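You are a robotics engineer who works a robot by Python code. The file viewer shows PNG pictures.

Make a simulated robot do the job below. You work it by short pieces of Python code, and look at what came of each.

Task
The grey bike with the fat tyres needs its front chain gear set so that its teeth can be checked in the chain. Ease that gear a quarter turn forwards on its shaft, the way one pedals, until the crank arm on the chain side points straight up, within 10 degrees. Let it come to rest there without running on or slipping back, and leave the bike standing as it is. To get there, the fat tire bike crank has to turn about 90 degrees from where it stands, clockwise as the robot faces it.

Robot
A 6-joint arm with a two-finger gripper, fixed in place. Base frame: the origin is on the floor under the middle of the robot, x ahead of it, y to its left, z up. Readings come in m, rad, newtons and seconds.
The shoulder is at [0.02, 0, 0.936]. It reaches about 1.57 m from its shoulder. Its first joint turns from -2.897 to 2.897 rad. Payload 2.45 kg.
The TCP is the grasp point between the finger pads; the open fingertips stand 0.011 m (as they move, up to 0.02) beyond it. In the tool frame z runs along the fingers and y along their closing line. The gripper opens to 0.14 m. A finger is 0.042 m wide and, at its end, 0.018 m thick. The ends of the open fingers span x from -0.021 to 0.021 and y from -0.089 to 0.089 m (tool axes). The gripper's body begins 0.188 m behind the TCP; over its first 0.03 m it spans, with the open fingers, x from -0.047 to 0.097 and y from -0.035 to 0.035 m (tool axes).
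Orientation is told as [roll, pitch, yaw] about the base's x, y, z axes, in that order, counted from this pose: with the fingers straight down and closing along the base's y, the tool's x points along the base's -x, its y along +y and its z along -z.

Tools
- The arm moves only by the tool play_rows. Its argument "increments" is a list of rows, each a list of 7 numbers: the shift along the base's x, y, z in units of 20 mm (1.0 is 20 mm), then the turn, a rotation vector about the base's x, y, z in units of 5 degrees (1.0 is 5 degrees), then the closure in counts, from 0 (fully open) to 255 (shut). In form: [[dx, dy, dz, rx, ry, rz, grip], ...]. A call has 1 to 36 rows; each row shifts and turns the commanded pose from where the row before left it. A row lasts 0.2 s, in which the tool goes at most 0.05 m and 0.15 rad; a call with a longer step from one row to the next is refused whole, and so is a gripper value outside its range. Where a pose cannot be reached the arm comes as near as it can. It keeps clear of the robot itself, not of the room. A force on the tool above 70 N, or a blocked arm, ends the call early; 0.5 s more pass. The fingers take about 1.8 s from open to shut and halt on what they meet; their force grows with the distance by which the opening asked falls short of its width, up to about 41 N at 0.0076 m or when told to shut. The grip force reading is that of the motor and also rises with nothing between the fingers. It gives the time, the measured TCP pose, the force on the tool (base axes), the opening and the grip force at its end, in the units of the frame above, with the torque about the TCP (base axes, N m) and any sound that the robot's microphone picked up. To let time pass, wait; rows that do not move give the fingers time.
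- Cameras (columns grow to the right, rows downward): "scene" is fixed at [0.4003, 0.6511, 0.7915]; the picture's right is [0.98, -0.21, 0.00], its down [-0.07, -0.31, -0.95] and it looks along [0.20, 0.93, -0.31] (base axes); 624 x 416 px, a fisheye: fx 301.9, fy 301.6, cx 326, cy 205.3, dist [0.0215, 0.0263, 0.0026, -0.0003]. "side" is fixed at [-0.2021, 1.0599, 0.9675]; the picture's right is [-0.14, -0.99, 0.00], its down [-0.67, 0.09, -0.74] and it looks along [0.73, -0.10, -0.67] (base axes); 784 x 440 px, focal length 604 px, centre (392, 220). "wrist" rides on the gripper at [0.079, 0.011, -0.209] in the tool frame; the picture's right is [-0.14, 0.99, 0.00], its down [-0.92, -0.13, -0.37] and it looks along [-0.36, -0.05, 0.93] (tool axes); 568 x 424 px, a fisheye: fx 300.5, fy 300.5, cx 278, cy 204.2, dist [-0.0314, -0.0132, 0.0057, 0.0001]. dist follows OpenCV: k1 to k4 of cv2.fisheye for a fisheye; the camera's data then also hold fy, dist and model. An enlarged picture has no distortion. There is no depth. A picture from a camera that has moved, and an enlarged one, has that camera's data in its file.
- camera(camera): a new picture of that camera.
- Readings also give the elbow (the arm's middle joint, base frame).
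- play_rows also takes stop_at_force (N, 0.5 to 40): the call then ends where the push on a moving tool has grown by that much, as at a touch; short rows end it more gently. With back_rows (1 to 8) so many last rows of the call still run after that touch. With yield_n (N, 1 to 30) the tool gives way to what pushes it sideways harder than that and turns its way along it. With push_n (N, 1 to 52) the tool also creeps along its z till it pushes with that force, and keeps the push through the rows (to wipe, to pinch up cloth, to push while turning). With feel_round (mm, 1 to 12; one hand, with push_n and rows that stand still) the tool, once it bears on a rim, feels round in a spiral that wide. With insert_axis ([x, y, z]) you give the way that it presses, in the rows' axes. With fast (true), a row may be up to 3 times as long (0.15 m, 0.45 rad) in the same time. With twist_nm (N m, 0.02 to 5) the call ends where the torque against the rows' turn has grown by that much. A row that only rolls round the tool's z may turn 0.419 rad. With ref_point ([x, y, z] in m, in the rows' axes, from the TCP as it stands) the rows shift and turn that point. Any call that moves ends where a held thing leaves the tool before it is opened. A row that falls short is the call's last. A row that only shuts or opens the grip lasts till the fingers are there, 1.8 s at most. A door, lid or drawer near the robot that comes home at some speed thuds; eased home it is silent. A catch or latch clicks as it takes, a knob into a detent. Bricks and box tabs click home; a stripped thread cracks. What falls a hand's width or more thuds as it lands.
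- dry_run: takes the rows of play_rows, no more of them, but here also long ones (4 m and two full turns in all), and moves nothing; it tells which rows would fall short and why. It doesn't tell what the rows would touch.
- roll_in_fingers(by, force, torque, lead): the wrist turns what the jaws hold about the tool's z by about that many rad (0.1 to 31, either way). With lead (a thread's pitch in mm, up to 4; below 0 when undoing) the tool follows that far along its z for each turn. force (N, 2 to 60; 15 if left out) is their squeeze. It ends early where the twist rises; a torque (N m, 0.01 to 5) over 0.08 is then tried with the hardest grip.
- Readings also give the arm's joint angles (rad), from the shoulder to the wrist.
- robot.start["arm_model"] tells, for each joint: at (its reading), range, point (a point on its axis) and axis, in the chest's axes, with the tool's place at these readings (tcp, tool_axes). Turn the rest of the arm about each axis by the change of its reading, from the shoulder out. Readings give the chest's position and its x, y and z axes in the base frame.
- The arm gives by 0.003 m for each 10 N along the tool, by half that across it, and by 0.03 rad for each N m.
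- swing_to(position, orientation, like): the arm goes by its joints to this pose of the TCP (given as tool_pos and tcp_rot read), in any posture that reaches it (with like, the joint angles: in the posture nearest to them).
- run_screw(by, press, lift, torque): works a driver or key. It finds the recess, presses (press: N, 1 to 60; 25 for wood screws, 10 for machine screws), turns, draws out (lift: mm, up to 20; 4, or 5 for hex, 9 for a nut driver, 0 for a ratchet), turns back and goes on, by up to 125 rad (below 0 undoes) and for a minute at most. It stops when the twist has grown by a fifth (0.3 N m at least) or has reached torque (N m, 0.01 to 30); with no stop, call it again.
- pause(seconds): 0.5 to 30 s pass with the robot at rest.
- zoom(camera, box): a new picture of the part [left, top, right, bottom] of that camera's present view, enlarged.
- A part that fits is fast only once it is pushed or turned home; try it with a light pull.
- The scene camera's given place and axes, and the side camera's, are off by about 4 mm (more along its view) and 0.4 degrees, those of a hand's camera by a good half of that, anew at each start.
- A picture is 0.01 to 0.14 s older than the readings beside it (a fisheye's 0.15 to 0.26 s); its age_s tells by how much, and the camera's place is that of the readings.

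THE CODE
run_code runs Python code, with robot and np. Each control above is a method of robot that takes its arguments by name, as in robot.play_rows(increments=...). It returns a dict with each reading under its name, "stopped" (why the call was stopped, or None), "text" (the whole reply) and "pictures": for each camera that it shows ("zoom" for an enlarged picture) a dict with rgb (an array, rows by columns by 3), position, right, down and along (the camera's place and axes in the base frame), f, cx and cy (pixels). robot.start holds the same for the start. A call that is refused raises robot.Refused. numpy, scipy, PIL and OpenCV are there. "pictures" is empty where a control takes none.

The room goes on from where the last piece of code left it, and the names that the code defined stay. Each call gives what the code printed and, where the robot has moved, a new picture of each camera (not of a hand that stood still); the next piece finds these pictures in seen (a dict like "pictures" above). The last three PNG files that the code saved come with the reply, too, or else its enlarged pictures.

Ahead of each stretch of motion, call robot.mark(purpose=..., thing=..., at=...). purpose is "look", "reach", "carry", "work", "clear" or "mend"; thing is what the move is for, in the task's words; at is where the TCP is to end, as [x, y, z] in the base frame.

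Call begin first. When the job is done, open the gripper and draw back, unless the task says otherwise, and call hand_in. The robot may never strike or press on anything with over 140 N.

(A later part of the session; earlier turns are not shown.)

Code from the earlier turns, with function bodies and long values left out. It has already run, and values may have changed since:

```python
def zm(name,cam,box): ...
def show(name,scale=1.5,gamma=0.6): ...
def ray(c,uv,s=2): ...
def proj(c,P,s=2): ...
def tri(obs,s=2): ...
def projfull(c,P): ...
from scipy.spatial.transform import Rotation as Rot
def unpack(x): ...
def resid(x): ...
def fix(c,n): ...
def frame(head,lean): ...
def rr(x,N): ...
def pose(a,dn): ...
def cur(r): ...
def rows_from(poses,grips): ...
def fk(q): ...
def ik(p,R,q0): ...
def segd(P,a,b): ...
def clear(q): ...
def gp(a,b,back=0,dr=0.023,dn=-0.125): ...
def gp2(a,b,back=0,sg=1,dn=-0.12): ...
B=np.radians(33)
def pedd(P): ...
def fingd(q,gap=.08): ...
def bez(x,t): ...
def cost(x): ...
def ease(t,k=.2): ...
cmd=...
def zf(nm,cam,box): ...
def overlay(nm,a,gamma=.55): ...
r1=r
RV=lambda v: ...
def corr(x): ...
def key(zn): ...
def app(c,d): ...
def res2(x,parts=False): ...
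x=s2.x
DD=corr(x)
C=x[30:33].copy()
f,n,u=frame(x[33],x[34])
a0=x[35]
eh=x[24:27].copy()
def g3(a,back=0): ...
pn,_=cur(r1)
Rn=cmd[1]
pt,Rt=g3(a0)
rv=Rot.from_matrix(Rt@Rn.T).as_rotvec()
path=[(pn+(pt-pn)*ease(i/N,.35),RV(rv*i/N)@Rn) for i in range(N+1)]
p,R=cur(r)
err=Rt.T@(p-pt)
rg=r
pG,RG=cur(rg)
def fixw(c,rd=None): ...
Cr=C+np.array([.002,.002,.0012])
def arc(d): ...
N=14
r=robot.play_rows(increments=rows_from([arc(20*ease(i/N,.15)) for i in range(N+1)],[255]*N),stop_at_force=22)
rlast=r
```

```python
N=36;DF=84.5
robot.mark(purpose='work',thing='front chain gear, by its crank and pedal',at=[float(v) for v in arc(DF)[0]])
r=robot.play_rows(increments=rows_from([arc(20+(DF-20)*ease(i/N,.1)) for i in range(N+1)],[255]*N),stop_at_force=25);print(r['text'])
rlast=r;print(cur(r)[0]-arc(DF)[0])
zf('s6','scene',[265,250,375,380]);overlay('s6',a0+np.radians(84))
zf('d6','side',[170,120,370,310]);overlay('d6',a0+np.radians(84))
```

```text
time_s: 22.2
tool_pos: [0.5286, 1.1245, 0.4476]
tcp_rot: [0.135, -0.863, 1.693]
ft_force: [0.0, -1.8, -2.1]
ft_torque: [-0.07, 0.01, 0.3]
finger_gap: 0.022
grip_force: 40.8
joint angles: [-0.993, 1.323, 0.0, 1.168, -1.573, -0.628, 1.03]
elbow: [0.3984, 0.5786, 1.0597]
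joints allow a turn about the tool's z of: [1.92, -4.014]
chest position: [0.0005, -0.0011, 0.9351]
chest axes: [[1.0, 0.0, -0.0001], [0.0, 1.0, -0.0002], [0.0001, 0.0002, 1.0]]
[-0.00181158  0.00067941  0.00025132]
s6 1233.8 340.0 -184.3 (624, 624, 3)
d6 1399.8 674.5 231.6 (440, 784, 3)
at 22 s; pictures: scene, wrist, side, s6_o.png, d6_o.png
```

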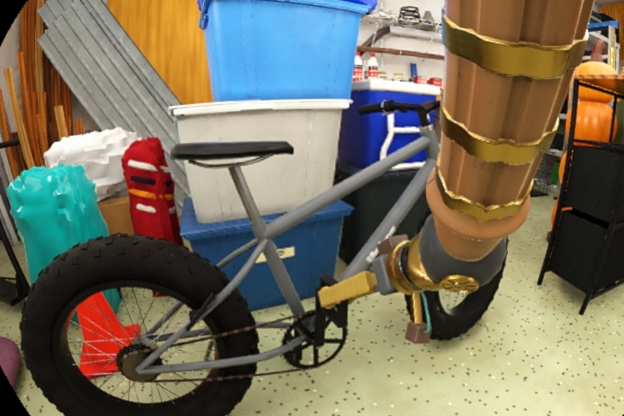

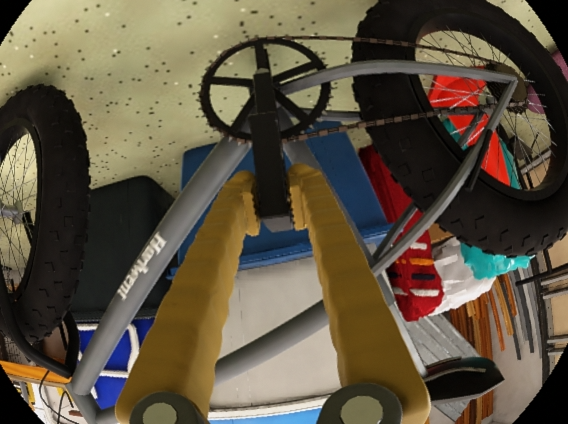

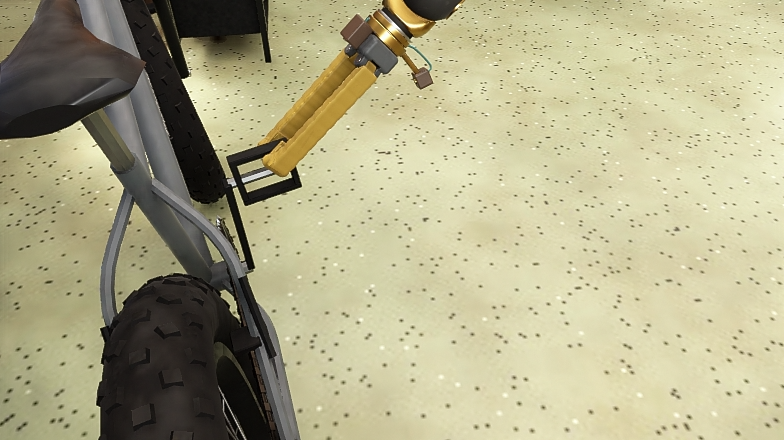

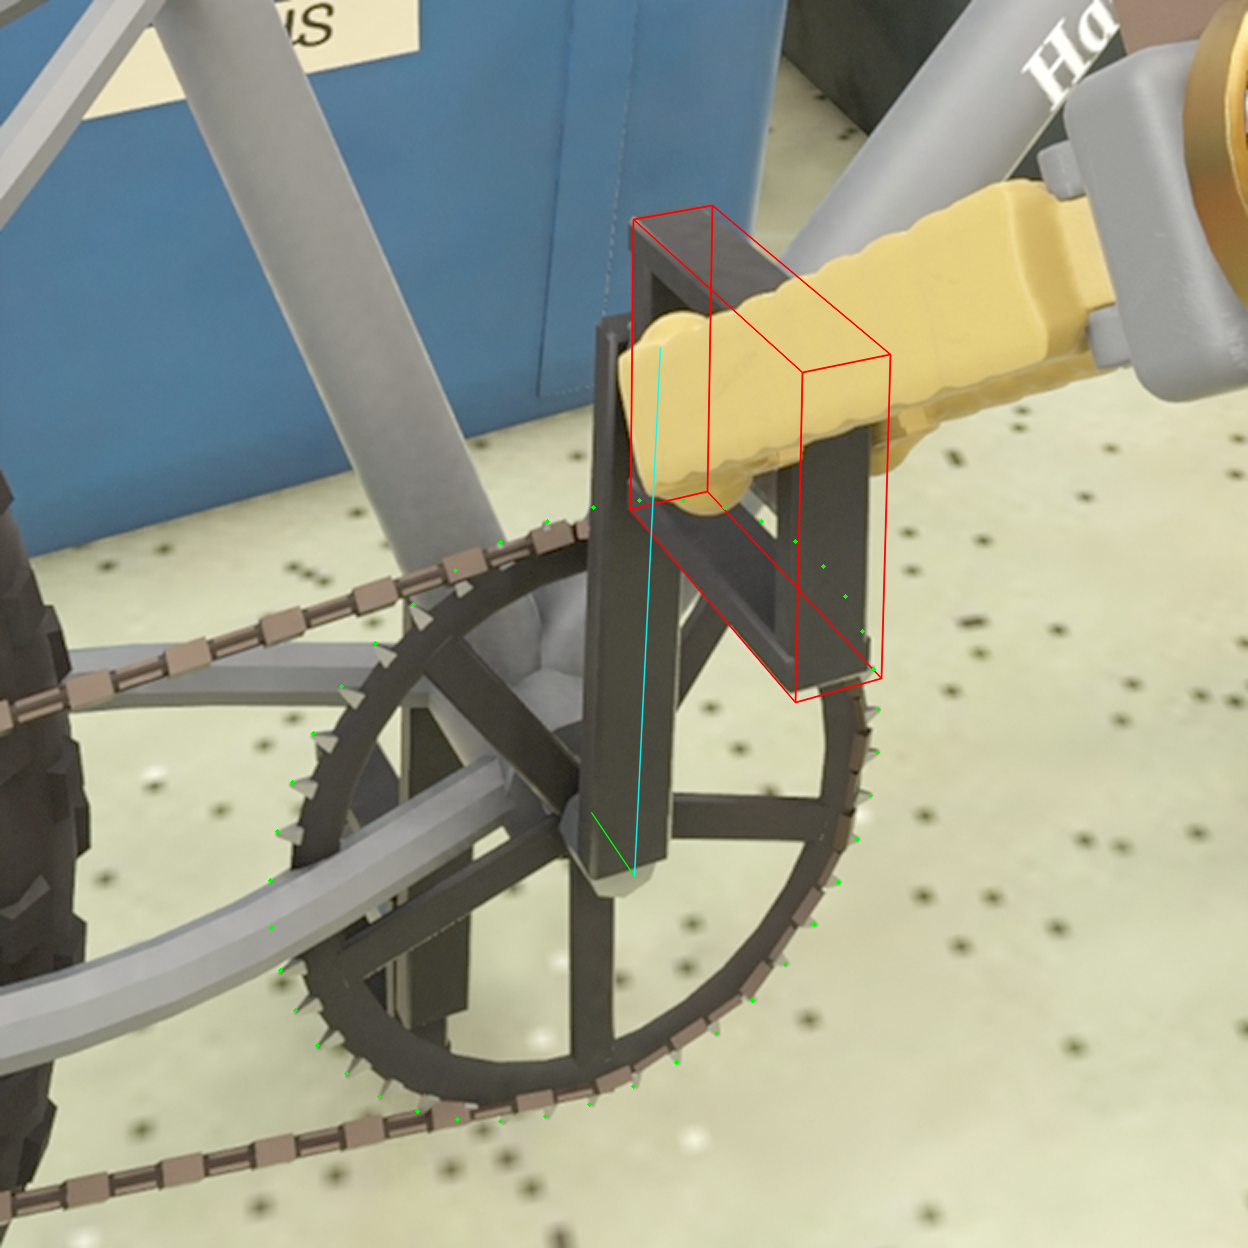

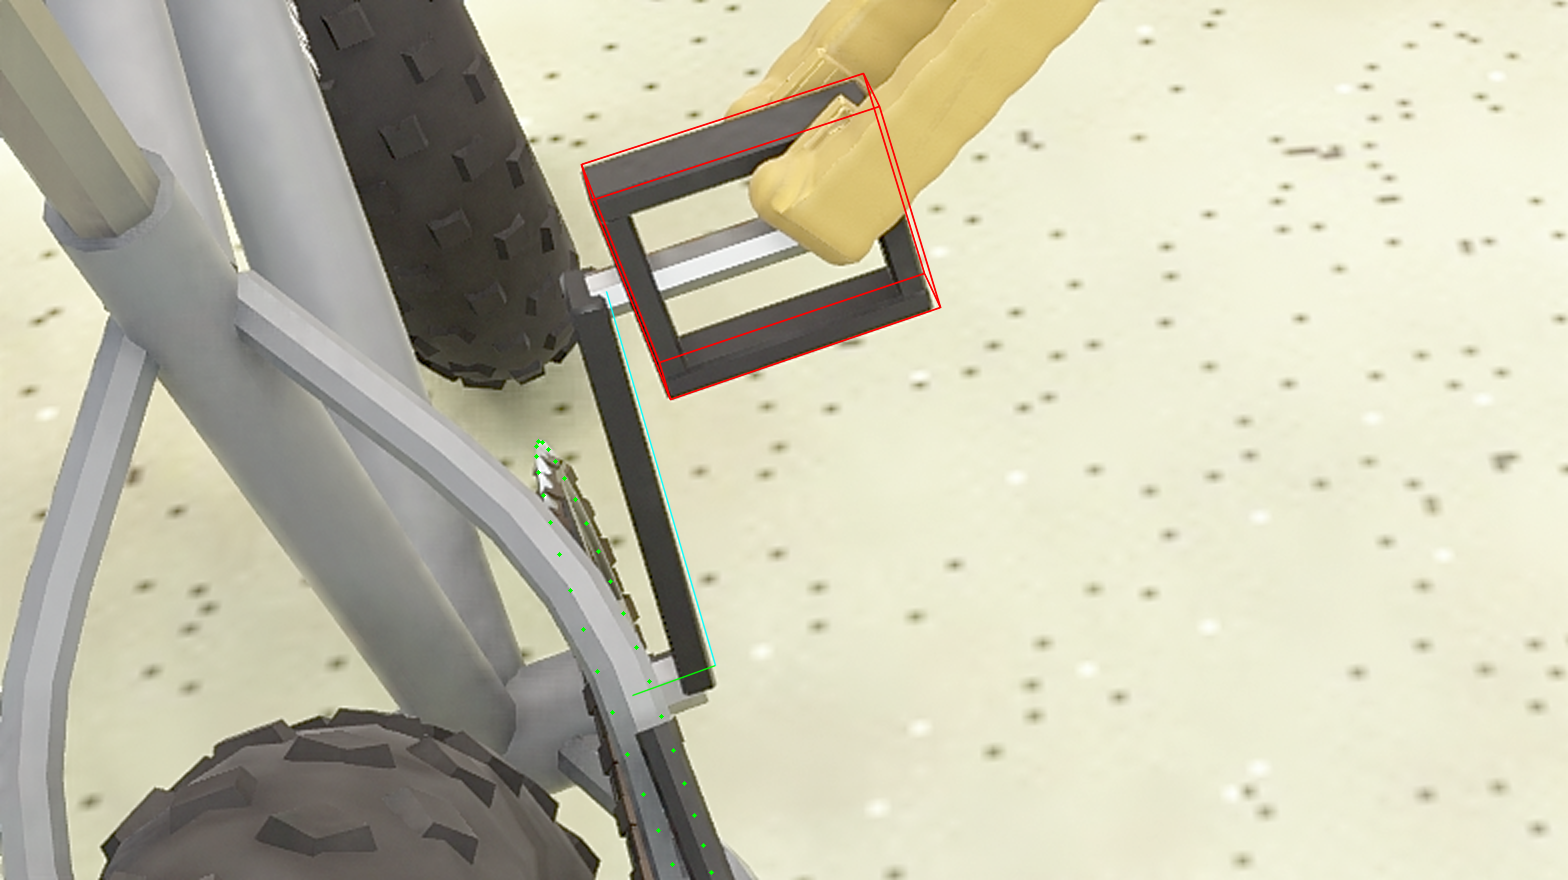

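```python
pe,Re=arc(DF);pb=pe-0.14*Re[:,2]
robot.mark(purpose='clear',thing='pedal of the crank arm on the chain side',at=[float(v) for v in pb])
r=robot.play_rows(increments=[[0,0,0,0,0,0,150]]);print(r['finger_gap'],r['ft_force'])
if r['finger_gap']>.045:
    N=9
    r=robot.play_rows(increments=rows_from([(pe+(pb-pe)*ease(i/N,.3),Re) for i in range(N+1)],np.linspace(150,0,N+1)[1:].round()));print(r['text'])
rlast=r
zf('s7','scene',[265,250,375,380]);overlay('s7',a0+np.radians(84))
zf('d7','side',[170,120,370,310]);overlay('d7',a0+np.radians(84))
```

```text
0.0581 [0.7, -0.3, 0.1]
time_s: 25.6
tool_pos: [0.5601, 1.0204, 0.539]
tcp_rot: [0.128, -0.866, 1.688]
ft_force: [-0.1, 0.3, 0.4]
ft_torque: [-0.01, 0.01, -0.01]
finger_gap: 0.1398
grip_force: 0.1
joint angles: [-0.911, 1.145, 0.0, 1.428, -1.52, -0.672, 0.888]
elbow: [0.4231, 0.519, 1.1818]
joints allow a turn about the tool's z of: [2.094, -3.84]
chest position: [0.0005, -0.0011, 0.9351]
chest axes: [[1.0, 0.0, -0.0001], [0.0, 1.0, -0.0002], [0.0001, 0.0002, 1.0]]
s7 1233.8 340.0 -184.3 (624, 624, 3)
d7 1399.8 674.5 231.6 (440, 784, 3)
at 26 s; pictures: scene, wrist, side, s7_o.png, d7_o.png
```

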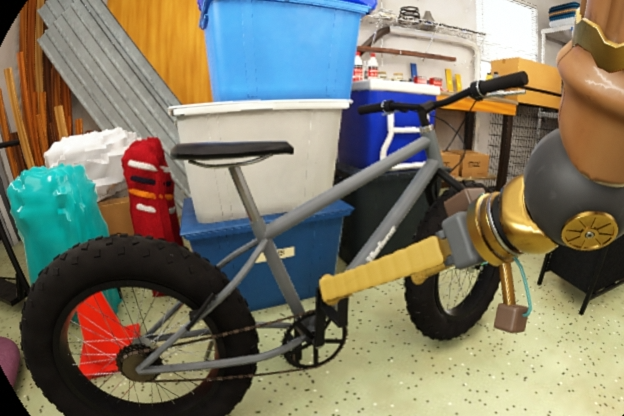

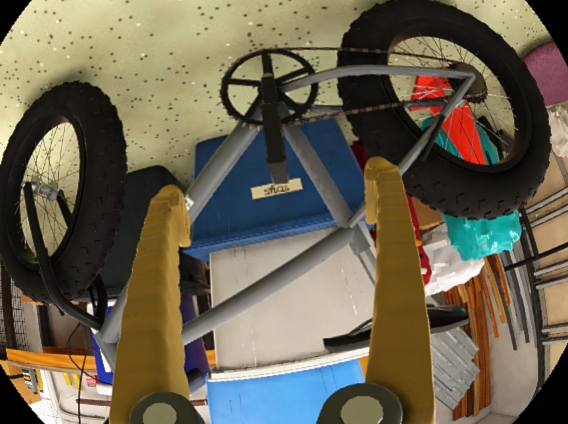

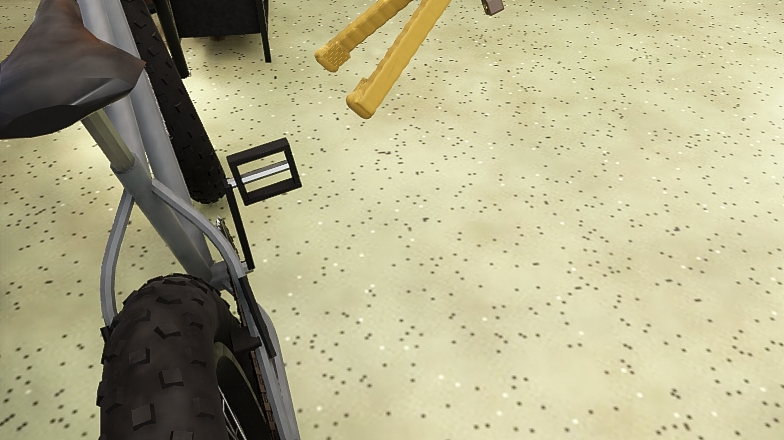

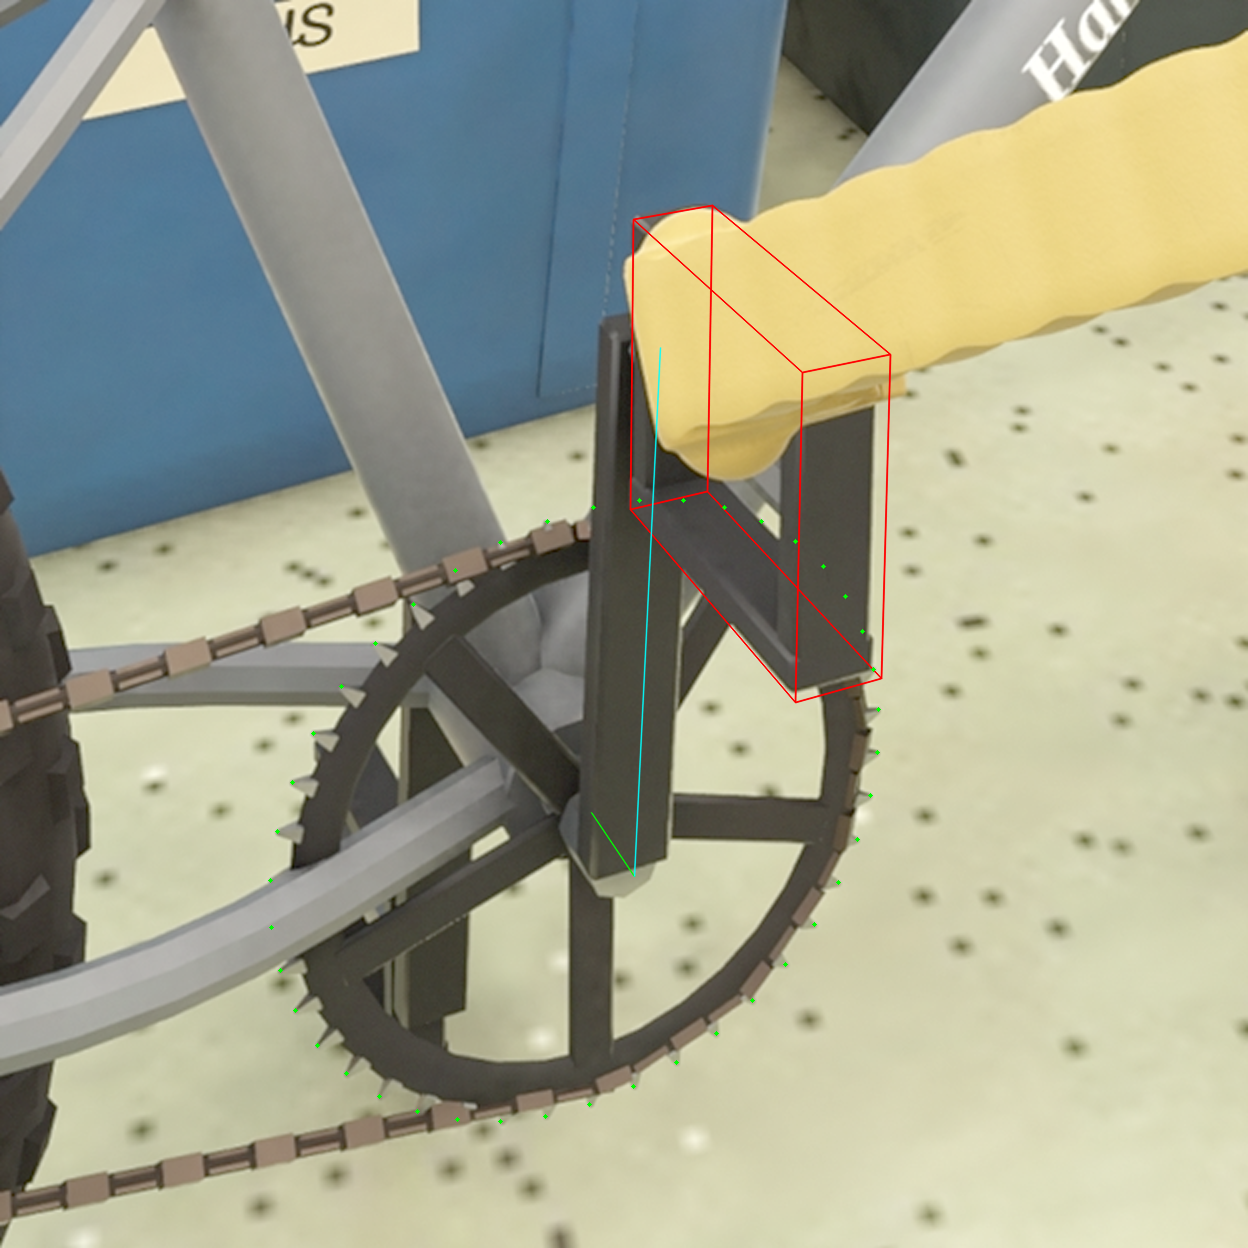

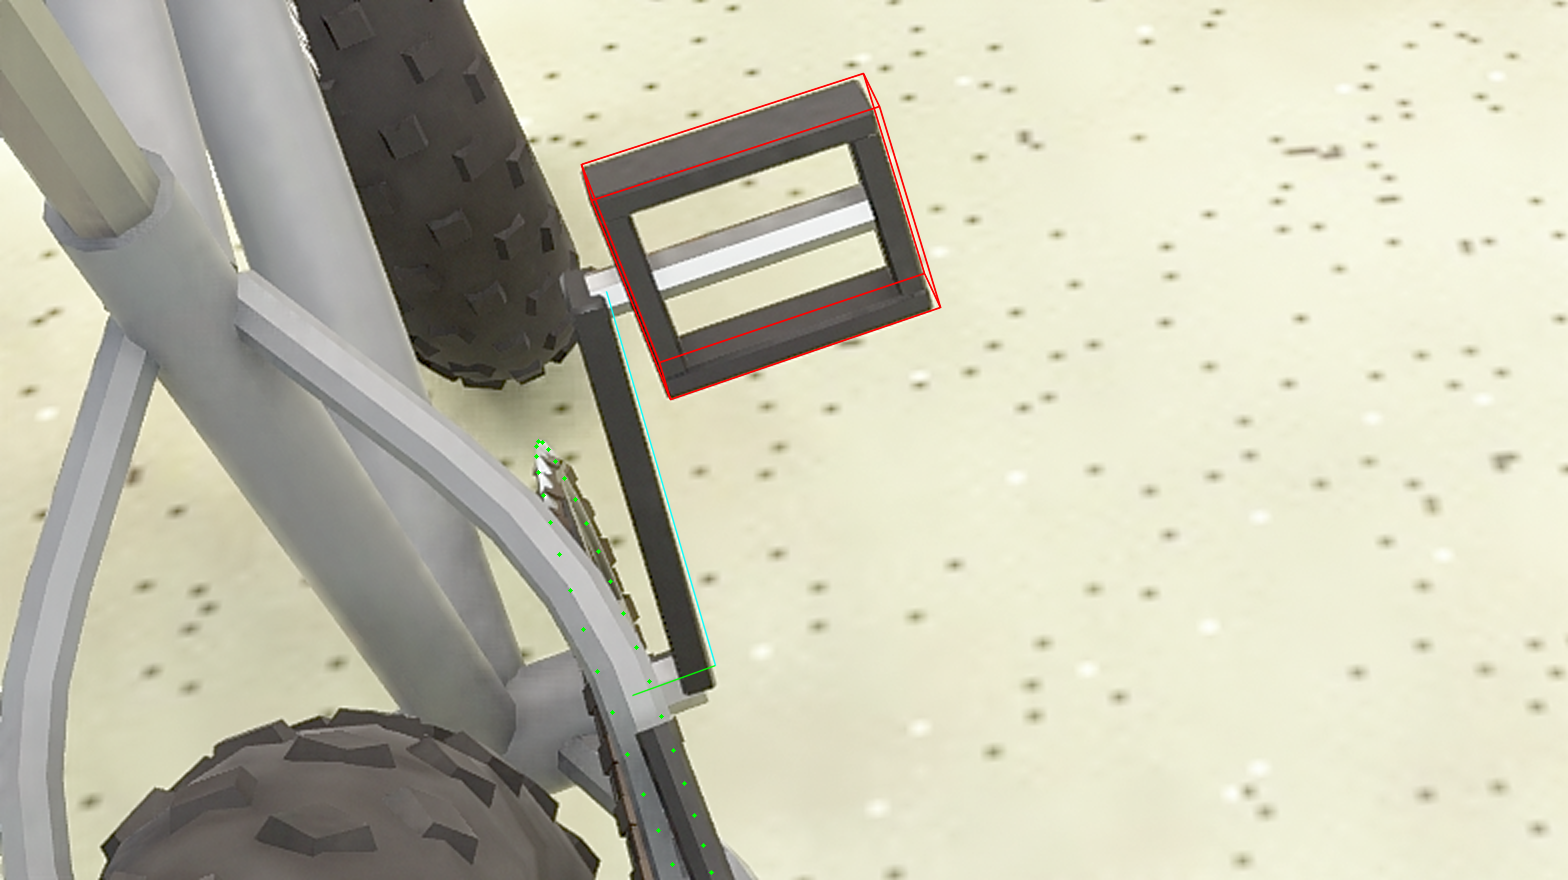

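Request:
hand_in()

```text
Handed in.
```

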